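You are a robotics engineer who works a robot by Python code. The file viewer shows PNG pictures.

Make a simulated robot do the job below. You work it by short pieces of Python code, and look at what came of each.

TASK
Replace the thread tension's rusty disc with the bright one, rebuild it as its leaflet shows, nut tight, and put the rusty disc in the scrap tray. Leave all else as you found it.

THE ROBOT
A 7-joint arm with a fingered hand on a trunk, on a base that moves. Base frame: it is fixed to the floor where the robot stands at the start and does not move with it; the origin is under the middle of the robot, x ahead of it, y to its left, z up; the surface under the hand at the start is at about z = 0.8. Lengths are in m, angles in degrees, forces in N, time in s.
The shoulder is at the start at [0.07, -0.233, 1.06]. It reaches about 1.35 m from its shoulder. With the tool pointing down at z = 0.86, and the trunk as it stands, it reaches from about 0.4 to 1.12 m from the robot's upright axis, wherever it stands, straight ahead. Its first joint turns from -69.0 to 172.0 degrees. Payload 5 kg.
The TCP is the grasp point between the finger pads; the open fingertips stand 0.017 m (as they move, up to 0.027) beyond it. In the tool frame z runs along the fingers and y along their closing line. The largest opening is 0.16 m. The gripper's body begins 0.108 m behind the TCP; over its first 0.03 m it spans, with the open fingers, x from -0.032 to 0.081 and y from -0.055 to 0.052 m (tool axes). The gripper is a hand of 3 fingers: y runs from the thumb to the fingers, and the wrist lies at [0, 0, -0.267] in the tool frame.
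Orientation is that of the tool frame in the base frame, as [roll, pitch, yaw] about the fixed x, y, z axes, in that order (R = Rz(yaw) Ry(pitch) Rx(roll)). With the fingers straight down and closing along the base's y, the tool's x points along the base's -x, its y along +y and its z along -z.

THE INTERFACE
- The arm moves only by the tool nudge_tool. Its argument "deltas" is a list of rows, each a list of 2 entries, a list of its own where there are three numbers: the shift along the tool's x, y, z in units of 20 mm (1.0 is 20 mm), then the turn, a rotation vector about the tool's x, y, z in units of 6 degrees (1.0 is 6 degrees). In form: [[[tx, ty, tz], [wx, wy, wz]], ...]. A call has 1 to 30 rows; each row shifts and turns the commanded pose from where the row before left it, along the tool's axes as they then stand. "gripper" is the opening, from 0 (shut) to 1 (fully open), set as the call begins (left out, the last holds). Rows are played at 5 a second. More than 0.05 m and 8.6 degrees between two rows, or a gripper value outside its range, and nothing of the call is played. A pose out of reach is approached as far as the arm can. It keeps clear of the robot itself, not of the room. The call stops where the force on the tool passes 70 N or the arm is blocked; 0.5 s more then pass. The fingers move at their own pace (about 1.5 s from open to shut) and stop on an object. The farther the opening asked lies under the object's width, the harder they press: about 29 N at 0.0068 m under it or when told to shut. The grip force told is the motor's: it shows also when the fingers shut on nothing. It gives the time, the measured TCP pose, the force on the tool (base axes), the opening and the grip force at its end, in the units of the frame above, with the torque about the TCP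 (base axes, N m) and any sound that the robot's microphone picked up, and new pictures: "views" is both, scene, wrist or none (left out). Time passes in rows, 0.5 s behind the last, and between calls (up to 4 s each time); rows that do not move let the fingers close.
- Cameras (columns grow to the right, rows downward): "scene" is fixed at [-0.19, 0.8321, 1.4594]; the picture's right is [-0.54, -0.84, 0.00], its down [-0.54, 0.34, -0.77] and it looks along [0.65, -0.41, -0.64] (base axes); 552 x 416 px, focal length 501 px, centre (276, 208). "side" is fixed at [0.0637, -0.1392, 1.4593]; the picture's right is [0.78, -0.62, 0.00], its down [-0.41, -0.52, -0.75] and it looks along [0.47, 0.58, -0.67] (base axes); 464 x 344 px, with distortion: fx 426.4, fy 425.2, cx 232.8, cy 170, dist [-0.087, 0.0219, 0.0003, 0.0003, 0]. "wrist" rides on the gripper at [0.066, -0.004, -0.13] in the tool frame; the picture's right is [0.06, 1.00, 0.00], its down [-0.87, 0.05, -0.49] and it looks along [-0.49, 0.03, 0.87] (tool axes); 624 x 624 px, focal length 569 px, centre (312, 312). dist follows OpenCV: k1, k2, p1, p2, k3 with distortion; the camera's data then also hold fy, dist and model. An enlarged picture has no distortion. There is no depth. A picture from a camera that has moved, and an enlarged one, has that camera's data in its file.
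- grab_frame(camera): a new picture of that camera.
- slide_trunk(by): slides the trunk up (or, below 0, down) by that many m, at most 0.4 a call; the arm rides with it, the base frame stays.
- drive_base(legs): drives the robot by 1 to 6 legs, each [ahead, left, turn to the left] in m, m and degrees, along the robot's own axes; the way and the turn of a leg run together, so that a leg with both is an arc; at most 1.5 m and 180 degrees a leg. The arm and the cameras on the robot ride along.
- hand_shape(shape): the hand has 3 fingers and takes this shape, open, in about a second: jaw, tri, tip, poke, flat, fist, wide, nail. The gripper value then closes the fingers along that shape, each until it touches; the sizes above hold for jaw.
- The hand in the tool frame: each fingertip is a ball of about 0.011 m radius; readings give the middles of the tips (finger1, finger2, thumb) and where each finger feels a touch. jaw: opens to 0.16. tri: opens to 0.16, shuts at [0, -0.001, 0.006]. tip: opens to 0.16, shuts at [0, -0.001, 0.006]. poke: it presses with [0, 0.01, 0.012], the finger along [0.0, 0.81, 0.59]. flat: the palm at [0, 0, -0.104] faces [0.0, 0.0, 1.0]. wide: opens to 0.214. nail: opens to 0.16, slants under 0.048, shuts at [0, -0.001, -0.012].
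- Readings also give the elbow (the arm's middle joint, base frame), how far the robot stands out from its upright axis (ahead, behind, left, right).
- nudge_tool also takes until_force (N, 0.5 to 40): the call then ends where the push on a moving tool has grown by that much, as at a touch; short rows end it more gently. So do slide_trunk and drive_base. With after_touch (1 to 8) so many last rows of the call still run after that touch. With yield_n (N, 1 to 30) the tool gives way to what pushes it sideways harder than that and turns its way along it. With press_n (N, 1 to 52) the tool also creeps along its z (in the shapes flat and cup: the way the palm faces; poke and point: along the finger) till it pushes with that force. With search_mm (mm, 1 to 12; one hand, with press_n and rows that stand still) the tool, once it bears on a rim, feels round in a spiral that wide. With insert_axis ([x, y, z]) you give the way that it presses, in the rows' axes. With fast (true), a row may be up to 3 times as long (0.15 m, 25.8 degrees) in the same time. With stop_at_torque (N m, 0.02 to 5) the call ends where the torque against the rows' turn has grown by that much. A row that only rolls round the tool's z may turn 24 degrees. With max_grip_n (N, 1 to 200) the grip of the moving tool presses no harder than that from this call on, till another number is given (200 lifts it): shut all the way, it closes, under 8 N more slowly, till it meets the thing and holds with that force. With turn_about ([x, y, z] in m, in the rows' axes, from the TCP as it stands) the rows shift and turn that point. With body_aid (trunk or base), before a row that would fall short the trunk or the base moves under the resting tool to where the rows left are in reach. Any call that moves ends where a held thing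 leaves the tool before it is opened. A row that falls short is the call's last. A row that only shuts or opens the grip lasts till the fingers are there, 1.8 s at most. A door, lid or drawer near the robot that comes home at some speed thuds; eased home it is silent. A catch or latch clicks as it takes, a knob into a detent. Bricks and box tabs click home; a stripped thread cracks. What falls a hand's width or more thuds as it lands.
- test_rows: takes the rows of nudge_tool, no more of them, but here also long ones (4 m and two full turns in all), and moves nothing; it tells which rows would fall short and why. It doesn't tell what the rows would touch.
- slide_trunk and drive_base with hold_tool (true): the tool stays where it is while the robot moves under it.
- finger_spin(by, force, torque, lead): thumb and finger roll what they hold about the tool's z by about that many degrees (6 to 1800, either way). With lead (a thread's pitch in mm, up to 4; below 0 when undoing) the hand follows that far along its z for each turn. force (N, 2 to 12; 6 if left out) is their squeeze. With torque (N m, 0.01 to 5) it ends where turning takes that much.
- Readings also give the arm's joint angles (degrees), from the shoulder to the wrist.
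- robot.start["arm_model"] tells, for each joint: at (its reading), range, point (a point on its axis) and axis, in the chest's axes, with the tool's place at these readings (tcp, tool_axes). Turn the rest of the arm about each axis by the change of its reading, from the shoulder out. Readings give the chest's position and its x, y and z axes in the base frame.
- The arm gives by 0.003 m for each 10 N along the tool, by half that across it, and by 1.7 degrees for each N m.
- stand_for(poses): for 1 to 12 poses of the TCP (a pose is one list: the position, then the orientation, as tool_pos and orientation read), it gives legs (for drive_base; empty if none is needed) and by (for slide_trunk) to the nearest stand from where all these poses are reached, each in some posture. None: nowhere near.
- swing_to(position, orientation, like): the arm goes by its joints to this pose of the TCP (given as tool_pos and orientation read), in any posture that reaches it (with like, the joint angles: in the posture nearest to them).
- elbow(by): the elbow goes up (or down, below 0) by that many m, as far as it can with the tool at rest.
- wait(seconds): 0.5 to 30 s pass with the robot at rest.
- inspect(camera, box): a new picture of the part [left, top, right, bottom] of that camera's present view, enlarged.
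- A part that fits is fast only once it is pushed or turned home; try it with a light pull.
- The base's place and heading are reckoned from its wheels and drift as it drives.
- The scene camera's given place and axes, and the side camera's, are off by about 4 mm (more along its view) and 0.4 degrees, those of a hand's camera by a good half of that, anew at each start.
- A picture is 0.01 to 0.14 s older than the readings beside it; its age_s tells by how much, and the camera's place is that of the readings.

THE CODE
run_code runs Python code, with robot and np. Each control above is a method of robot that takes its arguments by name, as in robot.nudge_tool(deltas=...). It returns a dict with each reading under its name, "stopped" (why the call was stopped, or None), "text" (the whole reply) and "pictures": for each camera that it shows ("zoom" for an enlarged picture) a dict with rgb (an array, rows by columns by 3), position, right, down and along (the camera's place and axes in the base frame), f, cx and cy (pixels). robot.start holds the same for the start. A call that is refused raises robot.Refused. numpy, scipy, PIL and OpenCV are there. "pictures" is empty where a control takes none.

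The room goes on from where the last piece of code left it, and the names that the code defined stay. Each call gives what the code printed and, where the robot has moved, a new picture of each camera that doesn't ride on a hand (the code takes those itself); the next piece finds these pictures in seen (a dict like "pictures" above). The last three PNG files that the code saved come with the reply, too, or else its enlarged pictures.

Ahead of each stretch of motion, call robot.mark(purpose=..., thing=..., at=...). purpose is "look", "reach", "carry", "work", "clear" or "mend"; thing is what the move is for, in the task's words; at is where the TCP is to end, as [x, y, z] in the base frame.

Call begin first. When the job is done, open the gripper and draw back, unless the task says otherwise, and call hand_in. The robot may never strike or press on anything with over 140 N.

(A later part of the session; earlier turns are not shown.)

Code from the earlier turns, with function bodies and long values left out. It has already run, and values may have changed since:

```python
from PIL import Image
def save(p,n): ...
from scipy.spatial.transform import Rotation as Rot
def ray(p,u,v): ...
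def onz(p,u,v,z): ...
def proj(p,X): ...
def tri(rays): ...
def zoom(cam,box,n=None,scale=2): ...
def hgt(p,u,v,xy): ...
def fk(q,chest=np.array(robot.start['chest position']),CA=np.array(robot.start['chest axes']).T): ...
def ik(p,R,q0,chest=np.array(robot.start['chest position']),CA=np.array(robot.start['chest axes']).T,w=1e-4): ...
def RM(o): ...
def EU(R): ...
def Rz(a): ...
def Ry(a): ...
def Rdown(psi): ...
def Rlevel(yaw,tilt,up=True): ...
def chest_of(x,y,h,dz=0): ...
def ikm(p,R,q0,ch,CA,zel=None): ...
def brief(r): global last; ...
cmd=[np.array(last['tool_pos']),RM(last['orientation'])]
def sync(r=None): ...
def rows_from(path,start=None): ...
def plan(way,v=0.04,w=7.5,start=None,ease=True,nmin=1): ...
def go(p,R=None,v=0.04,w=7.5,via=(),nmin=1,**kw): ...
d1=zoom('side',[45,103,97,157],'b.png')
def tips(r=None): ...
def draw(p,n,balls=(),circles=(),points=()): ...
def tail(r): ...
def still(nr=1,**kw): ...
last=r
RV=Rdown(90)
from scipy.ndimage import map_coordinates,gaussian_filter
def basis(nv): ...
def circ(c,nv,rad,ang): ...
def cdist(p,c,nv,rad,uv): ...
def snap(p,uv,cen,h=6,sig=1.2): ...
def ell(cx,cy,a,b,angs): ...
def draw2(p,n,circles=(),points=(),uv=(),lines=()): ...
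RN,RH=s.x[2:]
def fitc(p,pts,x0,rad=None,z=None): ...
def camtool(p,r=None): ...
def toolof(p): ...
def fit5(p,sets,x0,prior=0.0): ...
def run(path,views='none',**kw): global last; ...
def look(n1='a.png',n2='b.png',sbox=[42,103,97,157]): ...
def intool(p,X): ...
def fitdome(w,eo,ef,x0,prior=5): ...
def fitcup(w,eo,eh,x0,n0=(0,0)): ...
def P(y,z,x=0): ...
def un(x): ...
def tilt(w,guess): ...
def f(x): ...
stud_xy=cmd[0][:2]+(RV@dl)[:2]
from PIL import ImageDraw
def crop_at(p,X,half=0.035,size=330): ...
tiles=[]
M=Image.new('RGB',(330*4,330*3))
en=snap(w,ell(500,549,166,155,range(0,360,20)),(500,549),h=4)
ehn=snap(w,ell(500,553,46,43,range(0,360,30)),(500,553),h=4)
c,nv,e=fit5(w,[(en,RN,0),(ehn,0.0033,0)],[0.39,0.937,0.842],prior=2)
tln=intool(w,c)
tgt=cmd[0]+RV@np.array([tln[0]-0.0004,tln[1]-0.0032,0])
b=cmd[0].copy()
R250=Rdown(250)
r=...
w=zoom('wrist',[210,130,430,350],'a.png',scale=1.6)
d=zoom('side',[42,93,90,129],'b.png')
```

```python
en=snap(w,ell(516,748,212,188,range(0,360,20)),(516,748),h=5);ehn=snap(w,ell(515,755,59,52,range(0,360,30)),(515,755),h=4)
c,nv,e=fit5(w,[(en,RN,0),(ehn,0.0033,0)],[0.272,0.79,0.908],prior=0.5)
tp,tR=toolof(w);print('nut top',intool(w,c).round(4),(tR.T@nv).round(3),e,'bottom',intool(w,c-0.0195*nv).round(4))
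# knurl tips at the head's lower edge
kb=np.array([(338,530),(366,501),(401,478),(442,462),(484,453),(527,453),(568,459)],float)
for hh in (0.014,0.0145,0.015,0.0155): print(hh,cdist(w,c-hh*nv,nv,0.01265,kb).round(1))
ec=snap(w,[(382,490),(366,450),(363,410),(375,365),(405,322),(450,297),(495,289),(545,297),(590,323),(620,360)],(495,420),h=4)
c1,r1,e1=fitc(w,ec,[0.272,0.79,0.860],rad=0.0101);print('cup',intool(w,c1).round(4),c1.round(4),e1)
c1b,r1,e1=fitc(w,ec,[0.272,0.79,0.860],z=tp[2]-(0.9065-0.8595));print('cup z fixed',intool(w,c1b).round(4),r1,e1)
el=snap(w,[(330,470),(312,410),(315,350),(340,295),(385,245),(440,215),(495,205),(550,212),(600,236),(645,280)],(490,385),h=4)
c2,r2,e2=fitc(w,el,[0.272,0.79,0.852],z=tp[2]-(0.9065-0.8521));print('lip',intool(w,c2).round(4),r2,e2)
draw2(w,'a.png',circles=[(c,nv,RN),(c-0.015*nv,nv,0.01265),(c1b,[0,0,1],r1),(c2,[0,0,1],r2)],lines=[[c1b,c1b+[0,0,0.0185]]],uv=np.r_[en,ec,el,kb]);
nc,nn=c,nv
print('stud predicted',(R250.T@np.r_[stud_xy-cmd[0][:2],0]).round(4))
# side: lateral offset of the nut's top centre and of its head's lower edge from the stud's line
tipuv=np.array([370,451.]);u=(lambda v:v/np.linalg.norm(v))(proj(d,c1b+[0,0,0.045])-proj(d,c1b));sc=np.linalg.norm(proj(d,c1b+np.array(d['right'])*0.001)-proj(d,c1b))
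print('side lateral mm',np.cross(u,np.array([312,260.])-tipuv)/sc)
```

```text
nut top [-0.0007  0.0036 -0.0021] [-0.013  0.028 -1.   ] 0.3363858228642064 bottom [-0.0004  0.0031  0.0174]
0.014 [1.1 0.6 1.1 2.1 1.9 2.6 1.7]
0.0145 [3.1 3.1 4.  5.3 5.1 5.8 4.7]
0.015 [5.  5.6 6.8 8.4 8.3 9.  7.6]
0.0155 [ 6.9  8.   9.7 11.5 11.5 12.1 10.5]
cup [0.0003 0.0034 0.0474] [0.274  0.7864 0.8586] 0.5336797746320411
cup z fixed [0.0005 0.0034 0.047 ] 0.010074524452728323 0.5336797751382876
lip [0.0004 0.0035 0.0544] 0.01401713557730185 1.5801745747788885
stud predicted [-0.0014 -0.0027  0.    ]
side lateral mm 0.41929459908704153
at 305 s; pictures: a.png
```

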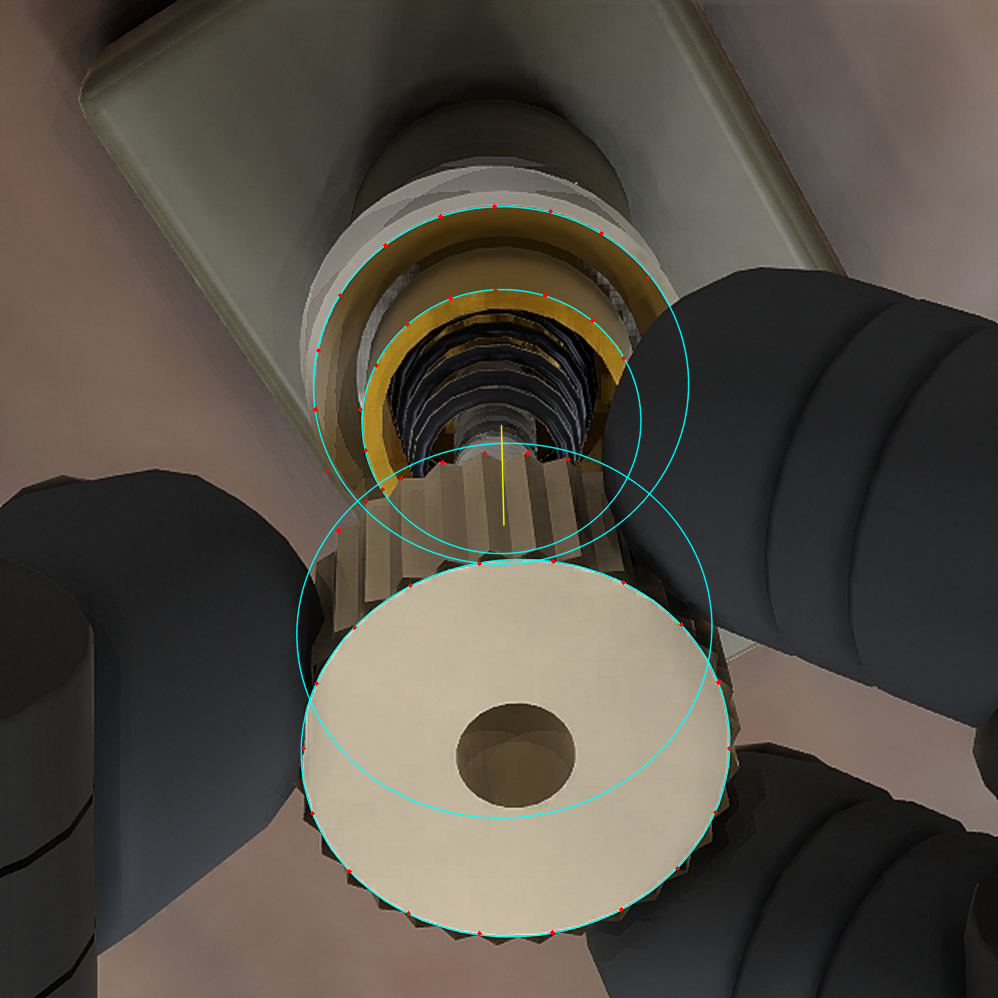

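```python
axis_cmd=cmd[0][:2].copy()
p1=cmd[0]+R250@np.array([0.0006,-0.0001,0.006]);p2=p1.copy();p2[2]=0.8885
r=go(p2,R250,v=0.002,via=[(p1,R250)],until_force=3)
tail(r)
w=zoom('wrist',[210,130,430,350],'a.png',scale=1.6);d=zoom('side',[42,93,90,129],'b.png');print(toolof(w)[0].round(4),cmd[0])
```

```text
stop: stopped in row 10: the force on the tool changed by as much as was asked; the commanded pose now lies on the row's line, as far along as the tool got | pos [0.2726, 0.7903, 0.89] ori [-179.8, 0.1, 70.1] F [0.2, 1.7, -1.8] T [0.01, -0.03, -0.01] gap 0.016 grip 3.4
    fingertips: [[0.015, 0.015, 0.0062], [-0.0152, 0.0164, 0.0063], [-0.0002, -0.0224, 0.0046]]
    touch: [[0.0093, 0.0082, 0.0058], [-0.0088, 0.0094, 0.006], [-0.0011, -0.0125, 0.0049]]
    joint angles: [109.8, 3.3, -130.5, 98.7, -48.7, 14.0, -140.8]
    stopped in row 10: the force on the tool changed by as much as was asked; the commanded pose now lies on the row's line, as far along as the tool got
[0.2703 0.79   0.8903] [0.27511124 0.79009802 0.89      ]
at 308 s; pictures: scene, side, a.png, b.png
```

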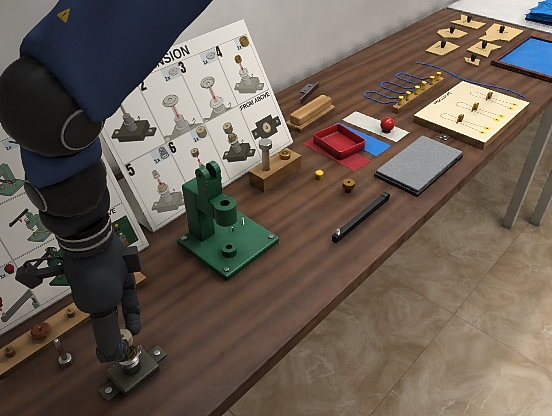

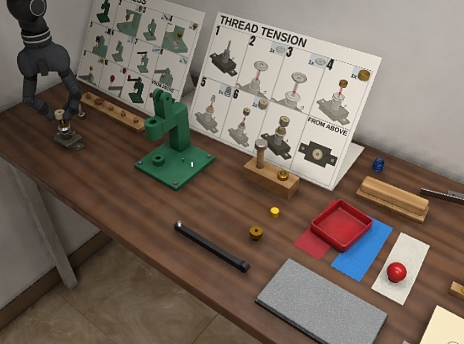

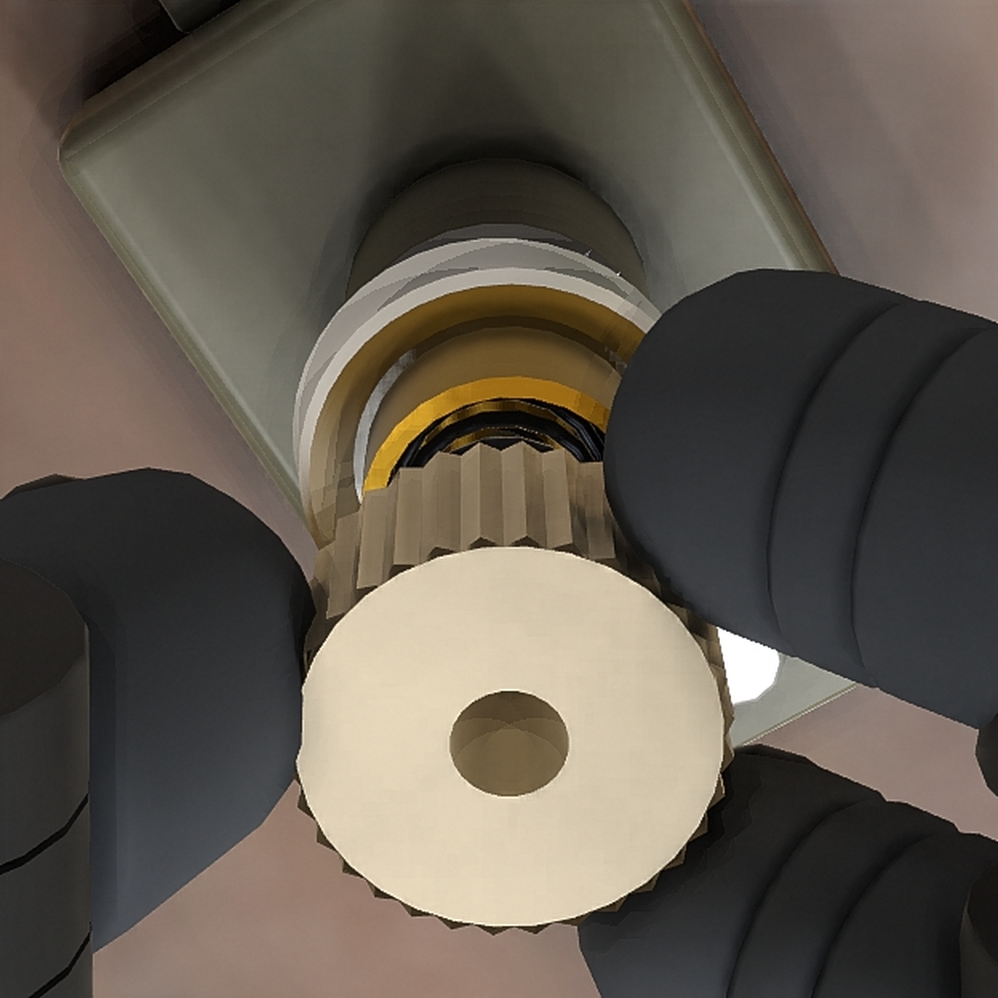

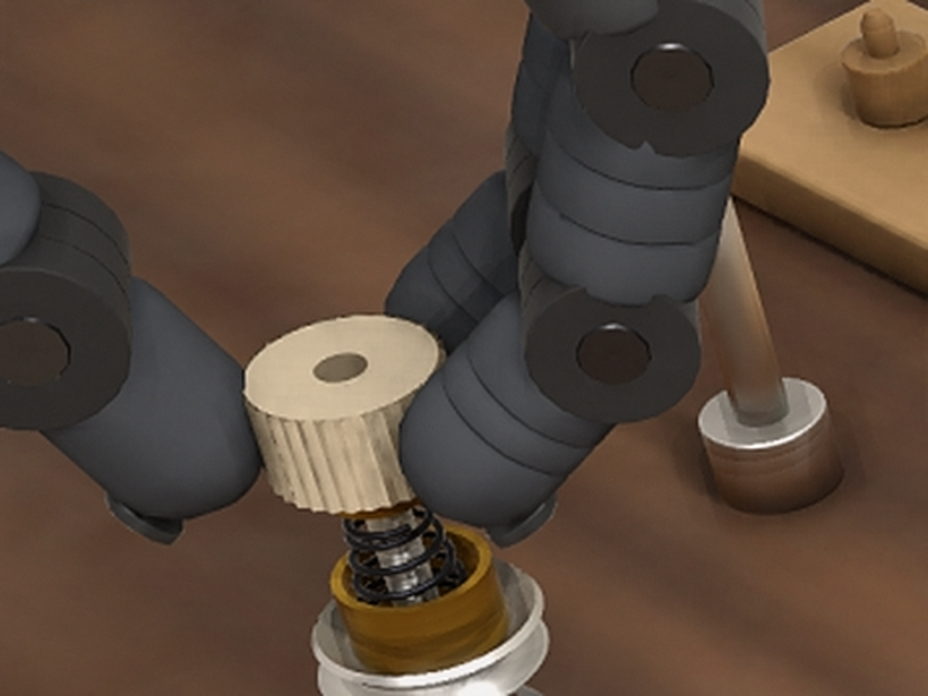

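```python
def hole_uv(p,X):
    """centre of the dark bore in the nut's pale top, near the point X"""
    uv=proj(p,np.array(X));s_=np.linalg.norm(proj(p,np.array(X)+np.array(p['right'])*0.001)-uv)
    g=np.asarray(p['rgb']).astype(float).mean(-1);yy,xx=np.mgrid[:g.shape[0],:g.shape[1]]
    for it in range(4):
        m=((xx+.5-uv[0])/(5.2*s_))**2+((yy+.5-uv[1])/(3.6*s_))**2<1
        hi=np.percentile(g[m],85);lo=np.percentile(g[m],8);k=m&(g<hi-0.3*(hi-lo))
        uv=np.array([xx[k].mean()+.5,yy[k].mean()+.5])
    return uv
def nut_z(p,z0=0.89):
    uv=hole_uv(p,np.r_[SXY,z0]);zs=np.arange(0.880,0.905,0.00005);Q=proj(p,np.c_[np.tile(SXY,(len(zs),1)),zs]);i=np.argmin(((Q-uv)**2).sum(1));return round(zs[i],5),np.linalg.norm(Q[i]-uv).round(1),uv.round(1)
SXY=onz(d,np.array([341,367.]),0.8925)[:2] if True else None
print(SXY)
print('now',nut_z(d,0.8925));print('as found',nut_z(d1,0.889))
print(robot.wait(seconds=0.5)['text'][:330])
```

```text
Traceback (most recent call last):
  File "code95", line 12, in <module>
    SXY=onz(d,np.array([341,367.]),0.8925)[:2] if True else None
        ~~~^^^^^^^^^^^^^^^^^^^^^^^^^^^^^^^
TypeError: onz() missing 1 required positional argument: 'z'
at 308 s; pictures: none, as the robot has not moved
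```

```python
SXY=np.array(onz(d,341,367.,0.8925))[:2]
print(SXY)
print('now',nut_z(d,0.8925));print('as found',nut_z(d1,0.889))
s_=zoom('scene',[100,315,150,385],'a.png')
```

```text
[0.26524587 0.78239542]
now (np.float64(0.89235), np.float64(0.7), array([340.9, 367.9]))
as found (np.float64(0.88845), np.float64(0.3), array([318.6, 135.3]))
at 308 s; pictures: a.png
```

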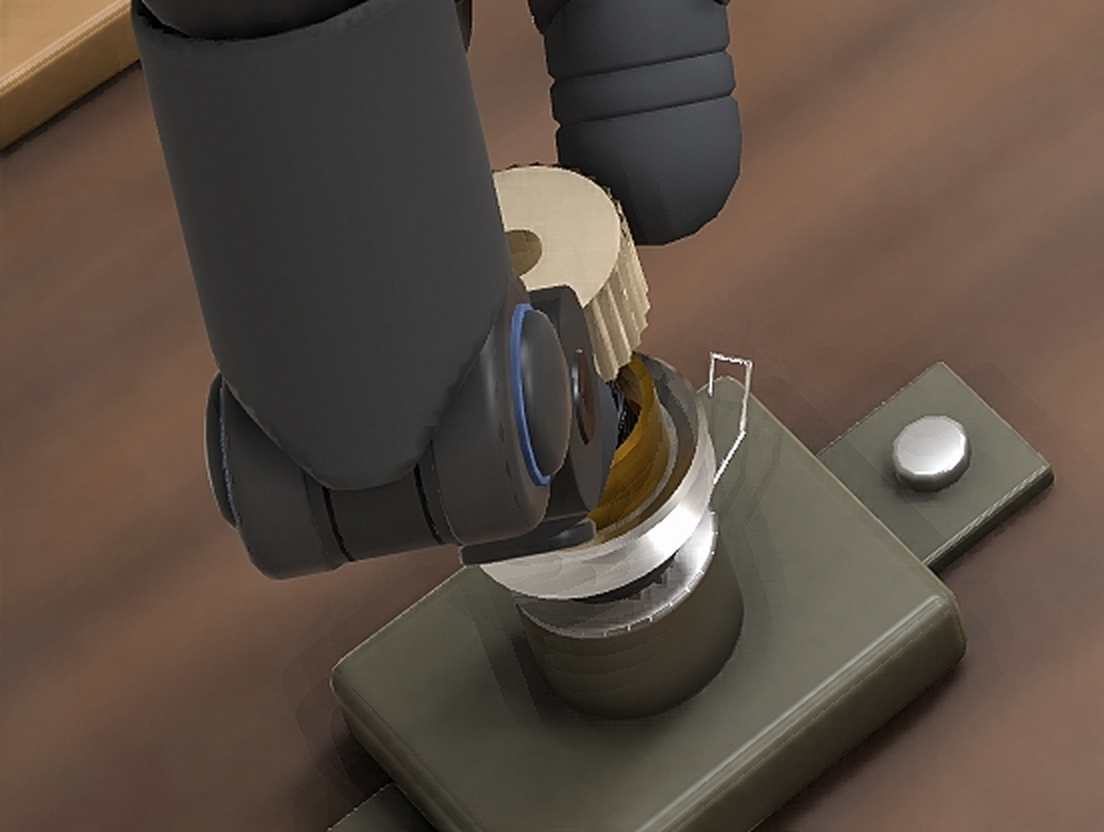

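```python
robot.mark(purpose="work",thing="nut (screw it down tight)",at=[0.275,0.7895,0.886])
psi=250.
def roll(steps,dz0=0,dz1=0,xy=None,**kw):
    """turn about the tool's z by these steps (deg, + = clockwise from above); shifts only in the short first and last rows"""
    global psi,last
    rows=[];p=cmd[0].copy();a=psi
    for i,st in enumerate(steps):
        q=p.copy()
        if i==0:
            q[2]-=dz0
            if xy is not None: q[:2]=xy
        if i==len(steps)-1: q[2]-=dz1
        sh=(Rdown(a).T@(q-p)/0.02).round(5).tolist() if (i in (0,len(steps)-1)) else [0,0,0]
        rows.append([sh,[0,0,st/6]]);p=q;a-=st
    r=robot.nudge_tool(deltas=rows,views='none',**kw);last=r
    if r['stopped']:
        y=r['orientation'][2]+180;k=round(((psi+a)/2-y)/360);a=y+360*k
    psi=a;cmd[0],cmd[1]=p,Rdown(a);brief(r);print('psi',round(psi,1),[l for l in r['text'].split('\n') if 'allow' in l or 'sound' in l or 'hear' in l]);return r
print(np.degrees(Rot.from_matrix(Rdown(250).T@Rdown(240)).as_rotvec()))
r=roll([8,16]+[24]*11+[16,8],dz0=0.0004,dz1=0.0004,xy=axis_cmd,stop_at_torque=0.15)
tail(r)
w=zoom('wrist',[210,130,430,350],'a.png',scale=1.6);d=zoom('side',[42,93,90,129],'b.png');print(nut_z(d,0.8915))
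```

```text
[ 0.  0. 10.]
stop: None | pos [0.272, 0.7887, 0.8898] ori [-179.9, 0.0, 118.1] F [-1.7, 0.7, 0.1] T [0.0, -0.02, 0.06] gap 0.0142 grip 3.9
psi -62.0 ["joints allow a turn about the tool's z of: [10.0, -350.0]"]
    fingertips: [[0.015, 0.015, 0.0062], [-0.0142, 0.015, 0.0063], [-0.0002, -0.0224, 0.0046]]
    touch: [[0.0088, 0.0083, 0.0065], [-0.0095, 0.0088, 0.0053], [0.0008, -0.0112, 0.0057]]
    joint angles: [94.1, 11.4, -107.9, 95.7, -72.8, 2.0, 161.8]
(np.float64(0.8915), np.float64(1.2), array([342.3, 373.5]))
at 311 s; pictures: scene, side, a.png, b.png
```

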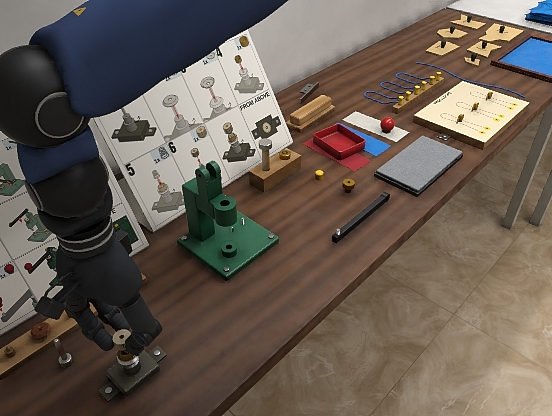

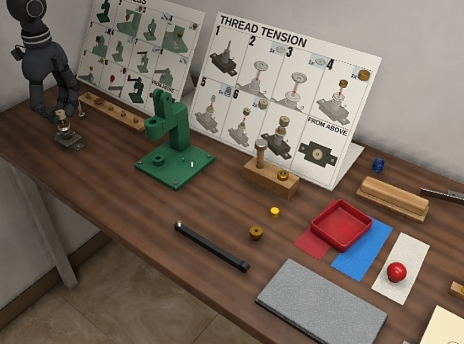

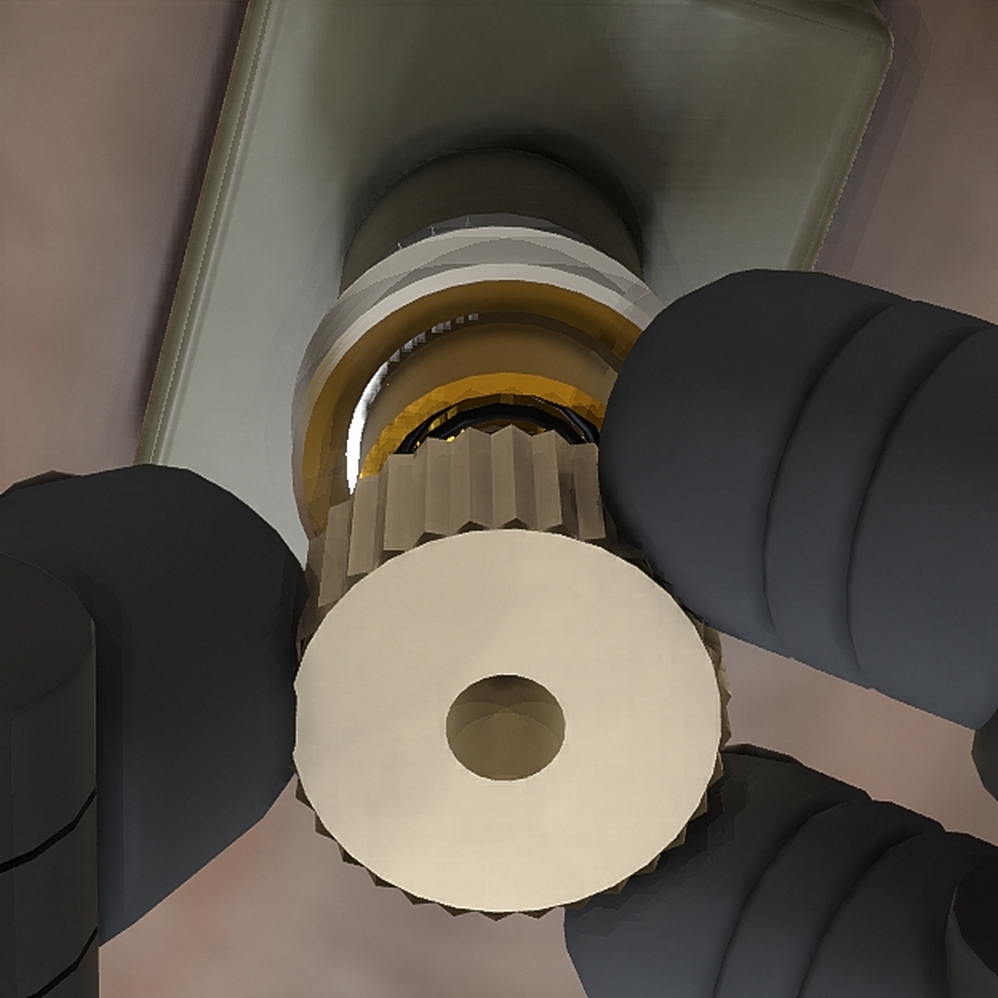

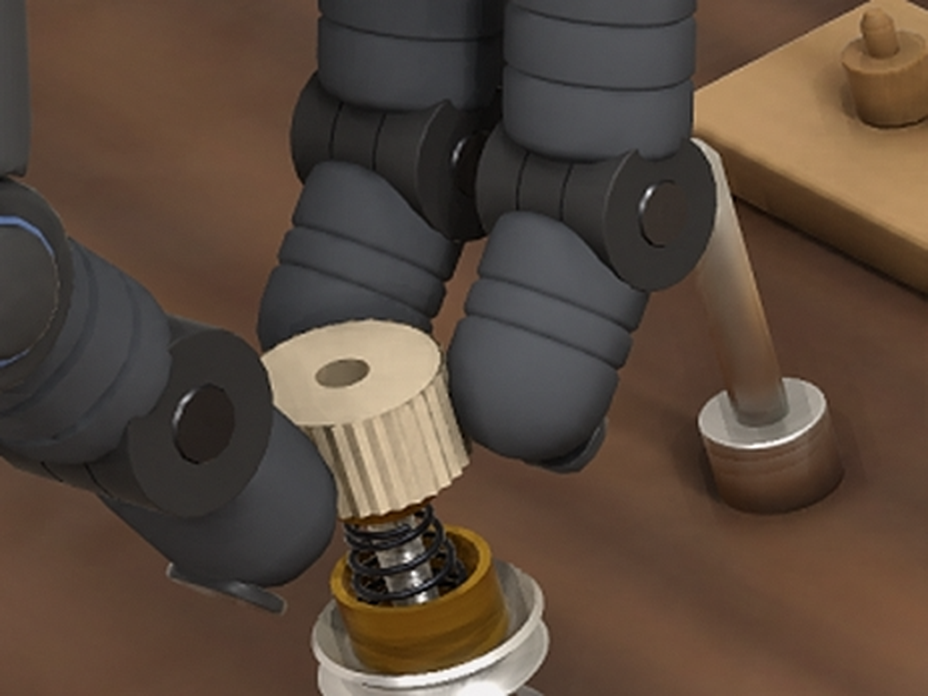

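```python
def roll2(steps,pre=0,dz0=0,dz1=0,**kw):
    global psi,last
    rows=[[[0,0,0],[0,0,0]]]*pre;p=cmd[0].copy();a=psi
    for i,st in enumerate(steps):
        dz=(dz0 if i==0 else 0)+(dz1 if i==len(steps)-1 else 0)
        rows.append([[0,0,dz/0.02],[0,0,st/6]]);p[2]-=dz;a-=st
    r=robot.nudge_tool(deltas=rows,views='none',**kw);last=r
    if r['stopped']:
        y=r['orientation'][2]+180;k=round(((psi+a)/2-y)/360);a=y+360*k;p[2]+=dz1
    psi=a;cmd[0],cmd[1]=p,Rdown(a);brief(r);print('psi',round(psi,1),r['text'].split('\n')[0],[l for l in r['text'].split('\n') if 'sound' in l or 'hear' in l]);return r
S330=[7,14]+[24]*12+[14,7]
for k in range(3):
    r=roll2([-s_ for s_ in S330],pre=1,gripper=0.16)
    if r['stopped']: break
    r=roll2(S330,pre=3,dz0=0.00046,dz1=0.00046,gripper=0,max_grip_n=5,stop_at_torque=0.15)
    d=zoom('side',[42,93,90,129],'b.png');print(nut_z(d,0.8906-0.0009*k))
    if r['stopped']: break
w=zoom('wrist',[210,130,430,350],'a.png',scale=1.6)
```

```text
stop: None | pos [0.2722, 0.7887, 0.8903] ori [-179.9, 0.0, 88.1] F [0.1, -0.5, -0.2] T [0.08, 0.01, 0.0] gap 0.0261 grip 0.0
psi 268.0 clock: 316.1 []
stop: None | pos [0.2735, 0.7889, 0.8893] ori [-180.0, 0.0, 117.9] F [0.5, 2.3, 2.7] T [0.03, 0.0, -0.01] gap 0.0148 grip 4.9
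psi -62.0 clock: 321.3 []
(np.float64(0.89065), np.float64(1.0), array([344.3, 379.1]))
stop: None | pos [0.2716, 0.7895, 0.8887] ori [179.9, -0.1, 87.9] F [0.7, -0.6, -0.2] T [0.0, 0.02, 0.01] gap 0.0246 grip 0.0
psi 268.0 clock: 326.0 []
stop: None | pos [0.2721, 0.7894, 0.8879] ori [-179.5, 0.0, 118.0] F [1.0, -1.1, 1.2] T [-0.01, -0.03, 0.03] gap 0.0128 grip 5.6
psi -62.0 clock: 331.0 []
(np.float64(0.88975), np.float64(1.2), array([346. , 385.1]))
stop: None | pos [0.2718, 0.7897, 0.8879] ori [-179.9, 0.0, 88.2] F [0.2, 0.3, 0.0] T [-0.01, 0.03, -0.01] gap 0.025 grip 0.1
psi 268.0 clock: 335.9 []
stop: None | pos [0.2727, 0.7893, 0.8866] ori [-179.9, -0.2, 117.7] F [-1.1, 2.4, 1.2] T [0.02, 0.03, 0.01] gap 0.0153 grip 5.2
psi -62.0 clock: 340.8 []
(np.float64(0.8889), np.float64(1.0), array([348.2, 390.6]))
at 341 s; pictures: scene, side, b.png, a.png
```

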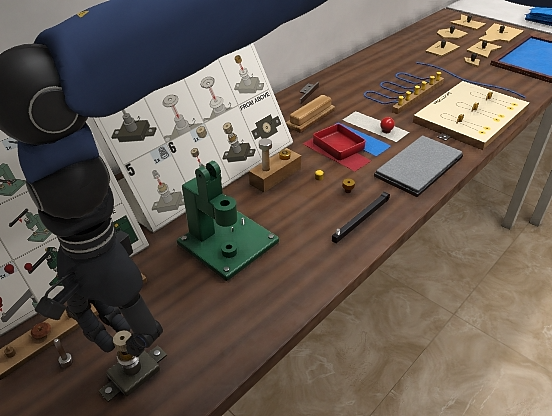

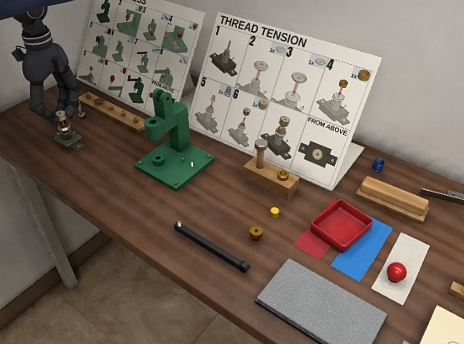

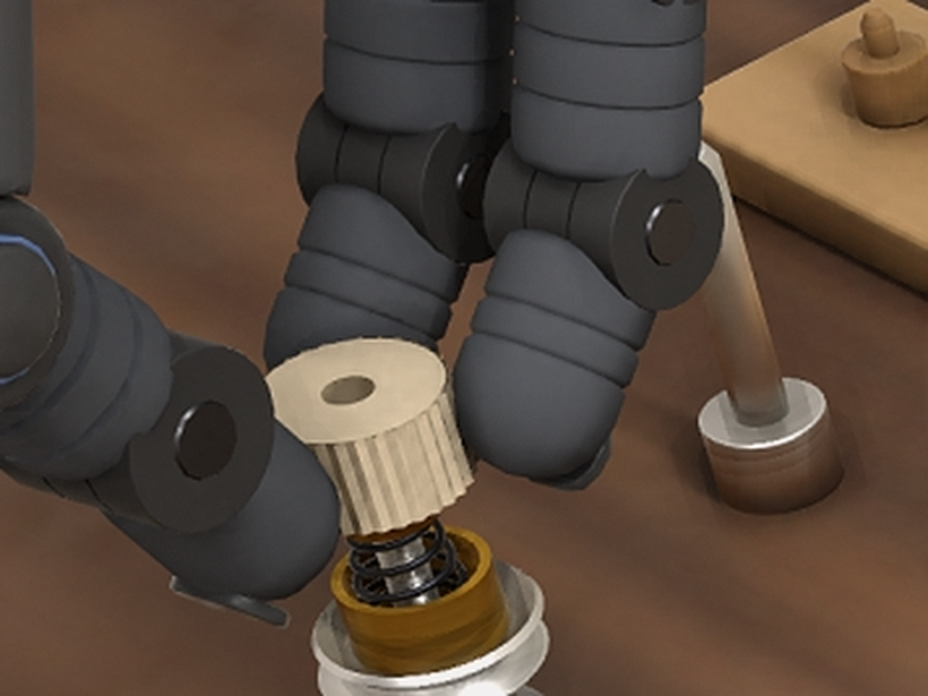

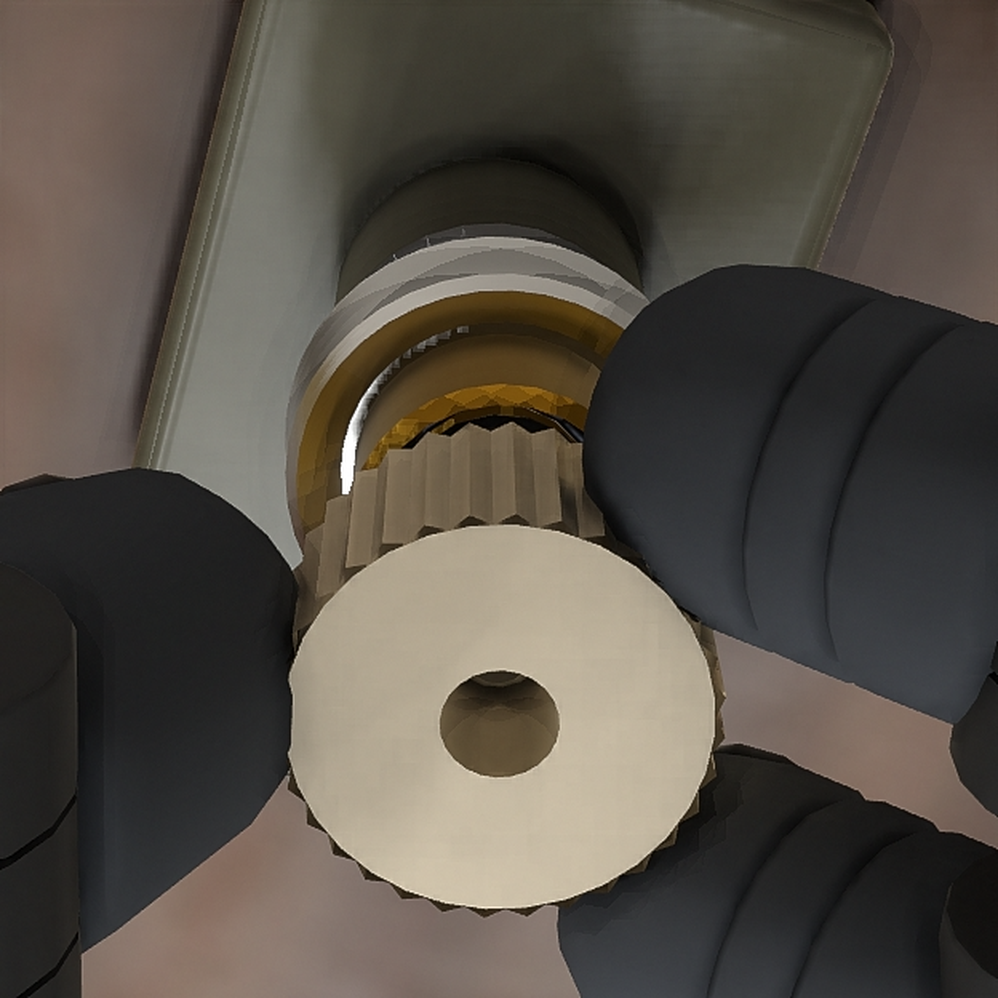

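```python
r=roll2([-s_ for s_ in [7,14]+[24]*11+[14,7]],pre=1,gripper=0.16)
r=roll2([7,14,20,20,18,14,10]+[6]*19,pre=2,dz0=0.0003,gripper=0,max_grip_n=12,stop_at_torque=0.2)
tail(r)
d=zoom('side',[42,93,90,129],'b.png');print(nut_z(d,0.8884))
w=zoom('wrist',[210,130,430,350],'a.png',scale=1.6)
```

```text
stop: None | pos [0.2728, 0.7893, 0.8866] ori [-179.7, 0.2, 64.3] F [0.2, -0.3, -0.4] T [-0.01, -0.01, 0.01] gap 0.0254 grip 0.1
psi 244.0 clock: 346.1 []
stop: None | pos [0.2733, 0.7894, 0.8866] ori [179.7, -0.1, -152.7] F [1.3, -2.0, 0.9] T [0.02, 0.02, 0.17] gap 0.016 grip 12.4
psi 27.0 clock: 353.7 []
    fingertips: [[0.0151, 0.0147, 0.0046], [-0.0151, 0.0135, 0.0066], [-0.0006, -0.0222, 0.004]]
    touch: [[0.0085, 0.009, 0.0047], [-0.0084, 0.0098, 0.0061], [0.0008, -0.0124, 0.0039]]
    joint angles: [91.3, 11.7, -106.8, 94.6, -73.3, -0.3, 71.4]
(np.float64(0.8885), np.float64(0.1), array([349.9, 392.9]))
at 354 s; pictures: scene, side, b.png, a.png
```

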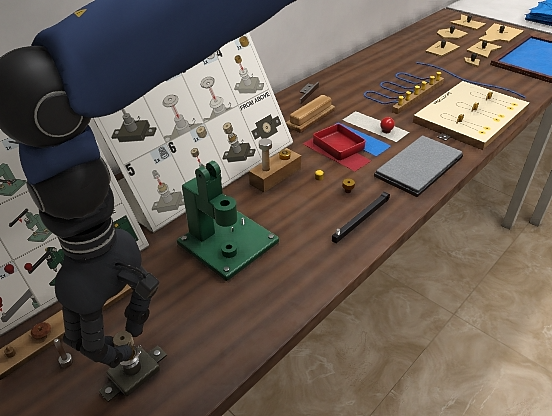

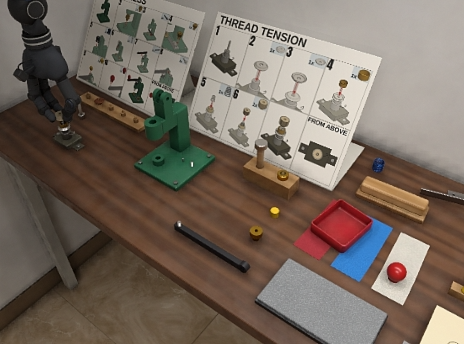

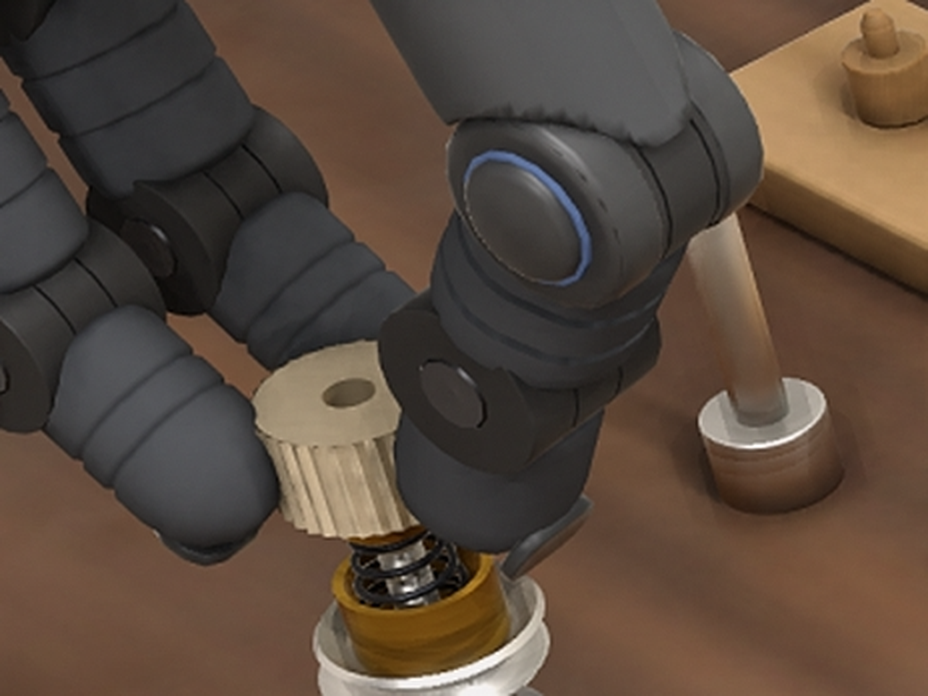

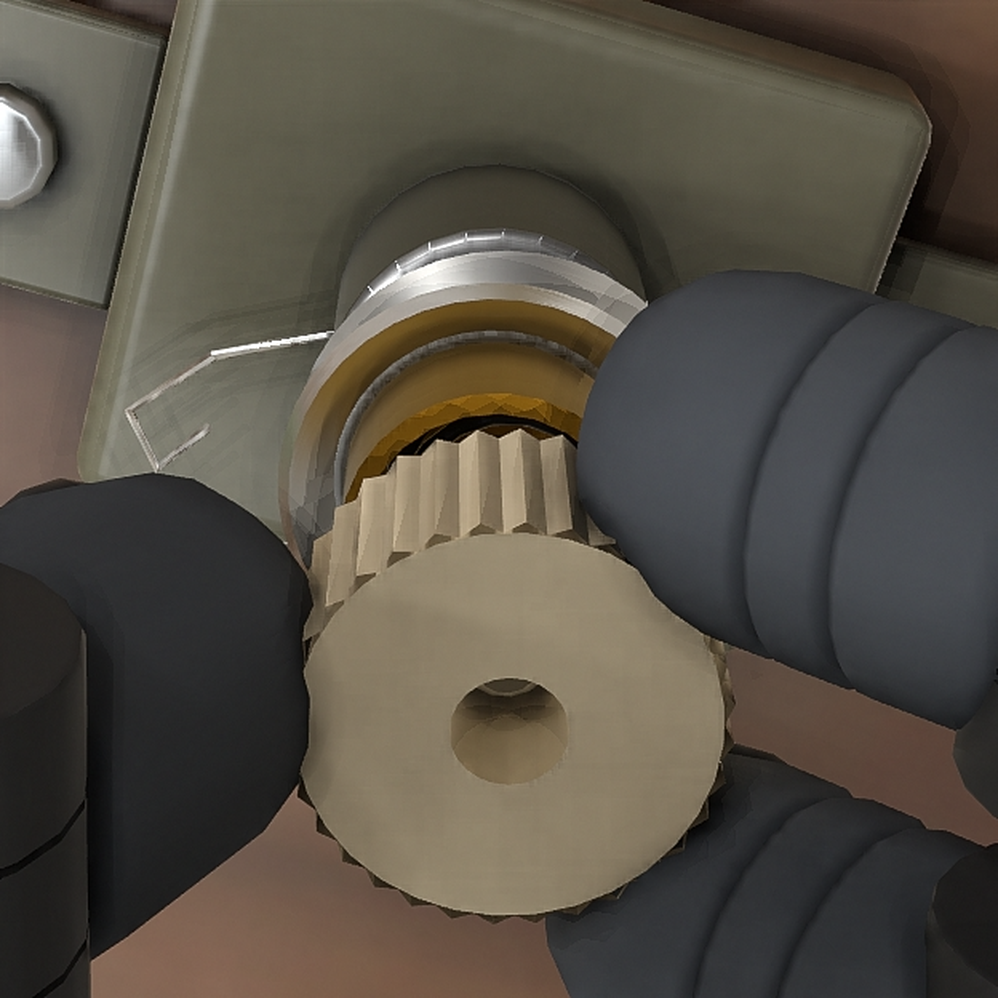

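```python
k0=zoom('side',[54,109,68,123],None,scale=1);wk0=zoom('wrist',[260,230,380,350],None,scale=1)
r=roll2([3,3,3,3,3,3],pre=1,gripper=0,max_grip_n=19,stop_at_torque=0.14)
tail(r)
k1=zoom('side',[54,109,68,123],None,scale=1);wk1=zoom('wrist',[260,230,380,350],None,scale=1)
Image.fromarray(np.hstack([k0['rgb'],k1['rgb']])).resize((2*int(k0['rgb'].shape[1]*1.5),int(k0['rgb'].shape[0]*1.5)),Image.LANCZOS).save('b.png')
Image.fromarray(np.hstack([wk0['rgb'],wk1['rgb']])).save('a.png')
d=zoom('side',[42,93,90,129],None);print(nut_z(d,0.8884))
```

```text
stop: None | pos [0.2732, 0.7891, 0.8865] ori [179.9, 0.1, -170.6] F [-1.0, -0.3, 0.0] T [0.06, 0.03, 0.19] gap 0.0159 grip 19.6
psi 9.0 clock: 355.4 []
    fingertips: [[0.0152, 0.0125, 0.0061], [-0.0151, 0.0135, 0.0066], [0.0001, -0.021, 0.004]]
    touch: [[0.0093, 0.0089, 0.0063], [-0.0087, 0.0091, 0.0067], [-0.0004, -0.0119, 0.0037]]
    joint angles: [89.7, 12.0, -104.6, 94.4, -75.4, -1.8, 88.6]
(np.float64(0.88635), np.float64(10.1), array([364. , 403.7]))
at 355 s; pictures: scene, side, b.png, a.png
```

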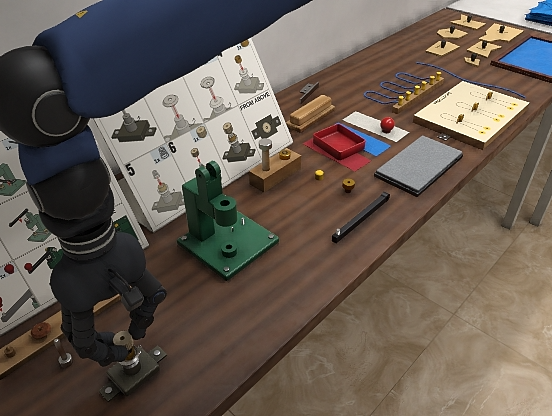

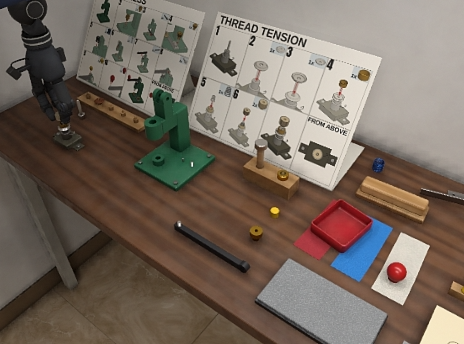

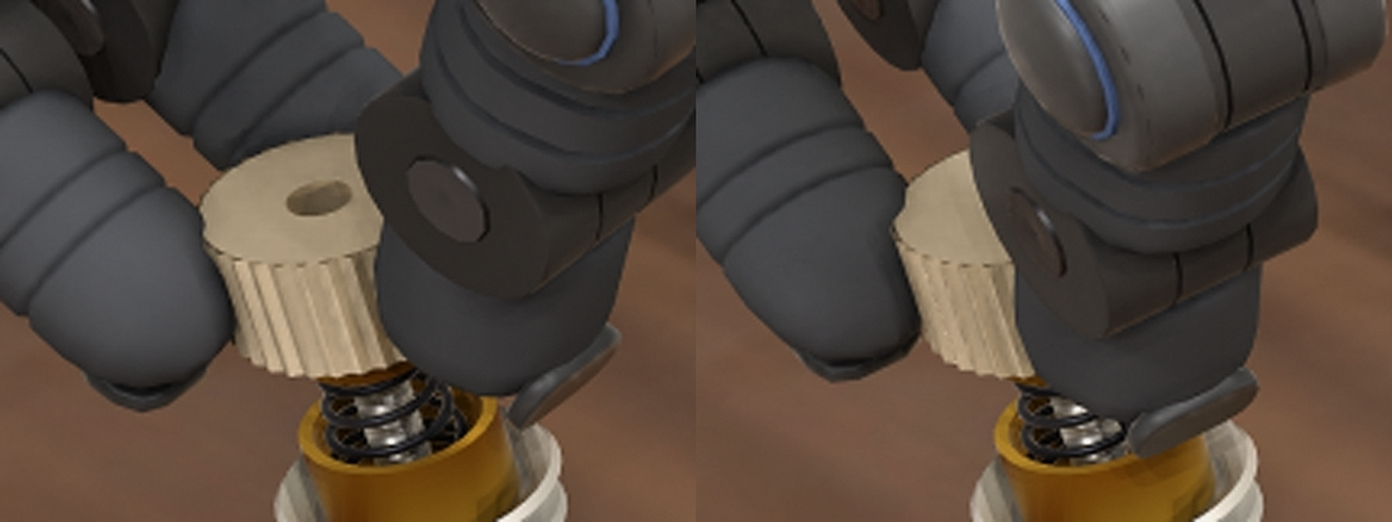

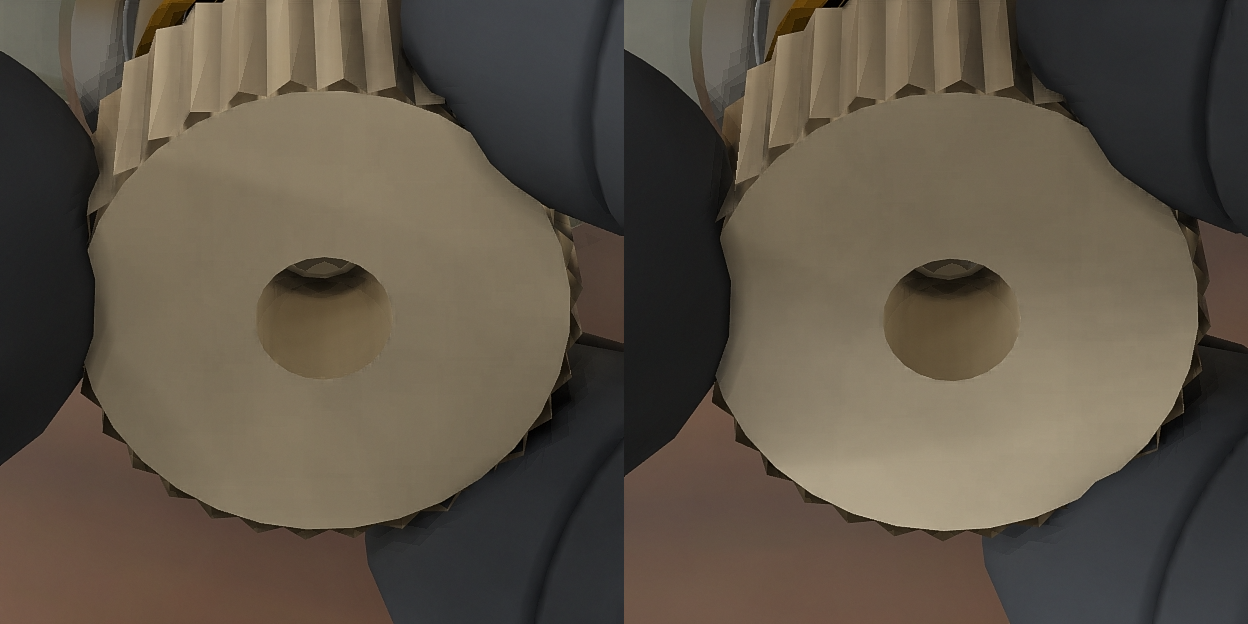

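```python
def nut_polar(p,cen,a,b,hcen,ha,hb):
    en=snap(p,ell(cen[0],cen[1],a,b,[60,80,100,120,140,220,240,260,280,295,350,10]),cen,h=5);ehn=snap(p,ell(hcen[0],hcen[1],ha,hb,range(0,360,30)),hcen,h=4)
    tp,tR=toolof(p)
    c,nv,e=fit5(p,[(en,RN,0),(ehn,0.0033,0)],tp+tR@np.array([0,0.003,-0.002]),prior=20)
    A=np.radians(np.arange(0,360,0.5));Rr=np.linspace(0.0042,0.0105,70)
    X=c+Rr[:,None,None]*(np.cos(A)[None,:,None]*np.array([1,0,0])+np.sin(A)[None,:,None]*np.array([0,1,0]))
    uv=proj(p,X.reshape(-1,3));g=np.log(np.asarray(p['rgb']).astype(float).mean(-1)+1)
    hp=gaussian_filter(g,2.0)-gaussian_filter(g,7)
    P_=map_coordinates(hp,[uv[:,1]-.5,uv[:,0]-.5],order=1).reshape(len(Rr),-1);P_-=P_.mean(1,keepdims=True)
    s_=np.median(np.abs(P_))*3;return np.clip(P_,-s_,s_),e
Pa,ea=nut_polar(wk0,(326,310),243,219,(324,318),67,60);Pb,eb_=nut_polar(wk1,(329,311),243,219,(327,319),67,60)
def corr(Pa,Pb):
    C=np.fft.irfft((np.fft.rfft(Pa,axis=1).conj()*np.fft.rfft(Pb,axis=1)).sum(0))/np.sqrt((Pa**2).sum()*(Pb**2).sum());return C
C=corr(Pa,Pb);o=np.argsort(-C)[:8];print(ea,eb_,[(((k*0.5+180)%360)-180,round(C[k],2)) for k in o]);print([(k*0.5,round(C[k],2)) for k in range(-44,8,2)])
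Image.fromarray(np.clip(128+np.vstack([Pa,Pb])/np.abs(Pa).max()*127,0,255).astype(np.uint8)).resize((1440,420)).save('a.png')
```

```text
0.6146691729907006 0.7310607245341578 [(np.float64(-24.5), np.float64(0.19)), (np.float64(-24.0), np.float64(0.19)), (np.float64(-23.5), np.float64(0.19)), (np.float64(-25.0), np.float64(0.19)), (np.float64(-23.0), np.float64(0.19)), (np.float64(-25.5), np.float64(0.19)), (np.float64(-22.5), np.float64(0.19)), (np.float64(-22.0), np.float64(0.19))]
[(-22.0, np.float64(0.19)), (-21.0, np.float64(0.18)), (-20.0, np.float64(0.17)), (-19.0, np.float64(0.15)), (-18.0, np.float64(0.14)), (-17.0, np.float64(0.15)), (-16.0, np.float64(0.15)), (-15.0, np.float64(0.16)), (-14.0, np.float64(0.17)), (-13.0, np.float64(0.16)), (-12.0, np.float64(0.16)), (-11.0, np.float64(0.15)), (-10.0, np.float64(0.14)), (-9.0, np.float64(0.13)), (-8.0, np.float64(0.13)), (-7.0, np.float64(0.13)), (-6.0, np.float64(0.14)), (-5.0, np.float64(0.14)), (-4.0, np.float64(0.14)), (-3.0, np.float64(0.14)), (-2.0, np.float64(0.13)), (-1.0, np.float64(0.12)), (0.0, np.float64(0.1)), (1.0, np.float64(0.07)), (2.0, np.float64(0.05)), (3.0, np.float64(0.02))]
at 355 s; pictures: a.png
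```

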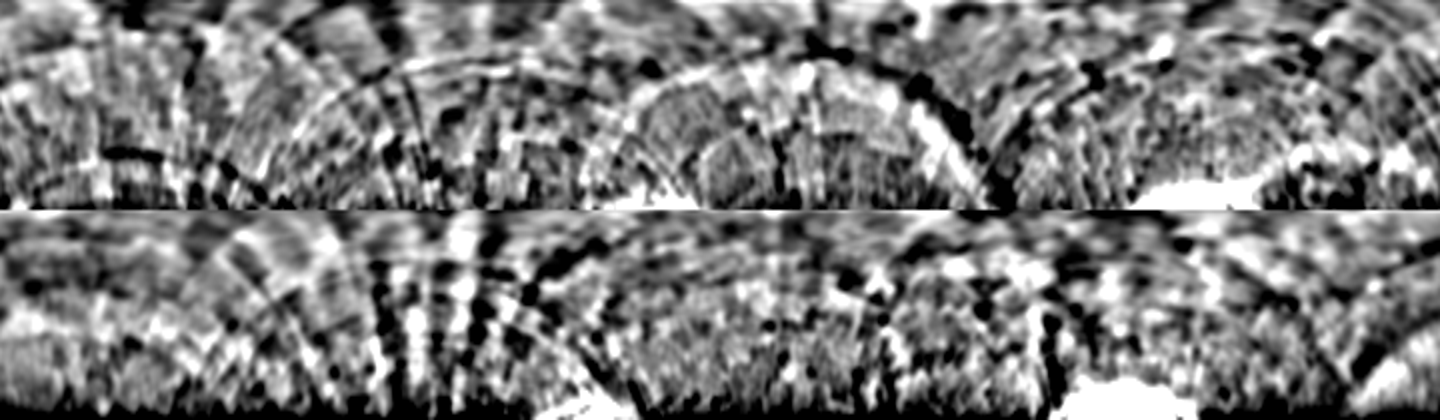

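```python
def knurl_phase(p,cen,a,b,hcen,ha,hb):
    en=snap(p,ell(cen[0],cen[1],a,b,[60,80,100,120,140,220,240,260,280,295,350,10]),cen,h=7);ehn=snap(p,ell(hcen[0],hcen[1],ha,hb,range(0,360,30)),hcen,h=7)
    tp,tR=toolof(p)
    c,nv,e=fit5(p,[(en,RN,0),(ehn,0.0033,0)],tp+tR@np.array([0,0.003,-0.002]),prior=50)
    A=np.radians(np.arange(-40,15,0.1));g=np.asarray(p['rgb']).astype(float).mean(-1);out=[]
    X=c+0.0123*(np.cos(A)[:,None]*tR[:,0]+np.sin(A)[:,None]*tR[:,1])+0.0007*tR[:,2]
    uv=proj(p,X);s_=map_coordinates(gaussian_filter(g,1),[uv[:,1]-.5,uv[:,0]-.5],order=1);s_=(s_-s_.mean())*np.hanning(len(s_))
    amp={n_:np.sum(s_*np.exp(-1j*n_*A)) for n_ in (28,30,32,34,36)};n_=32
    return round(float(-np.degrees(np.angle(amp[n_]))/n_),2),{k:int(abs(v)) for k,v in amp.items()},round(e,2)
args=((329,311),243,219,(327,319),67,60)
print(knurl_phase(wk0,(326,310),243,219,(324,318),67,60),knurl_phase(wk1,*args))
r=roll2([2,2],stop_at_torque=0.14)
wk2=zoom('wrist',[260,230,380,350],None,scale=1);print(knurl_phase(wk2,*args))
Image.fromarray(np.hstack([wk1['rgb'],wk2['rgb']])).save('a.png')
```

```text
(-2.8, {28: 2997, 30: 3141, 32: 3081, 34: 2862, 36: 2524}, np.float64(0.63)) (-5.03, {28: 1979, 30: 2086, 32: 2052, 34: 1903, 36: 1661}, np.float64(0.74))
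stop: None | pos [0.273, 0.7891, 0.8863] ori [179.7, 0.0, -174.6] F [0.5, -1.0, 0.2] T [0.04, 0.04, 0.2] gap 0.0159 grip 19.6
psi 5.0 clock: 356.1 []
(4.48, {28: 2319, 30: 2346, 32: 2172, 34: 1864, 36: 1513}, np.float64(0.53))
at 356 s; pictures: scene, side, a.png
```

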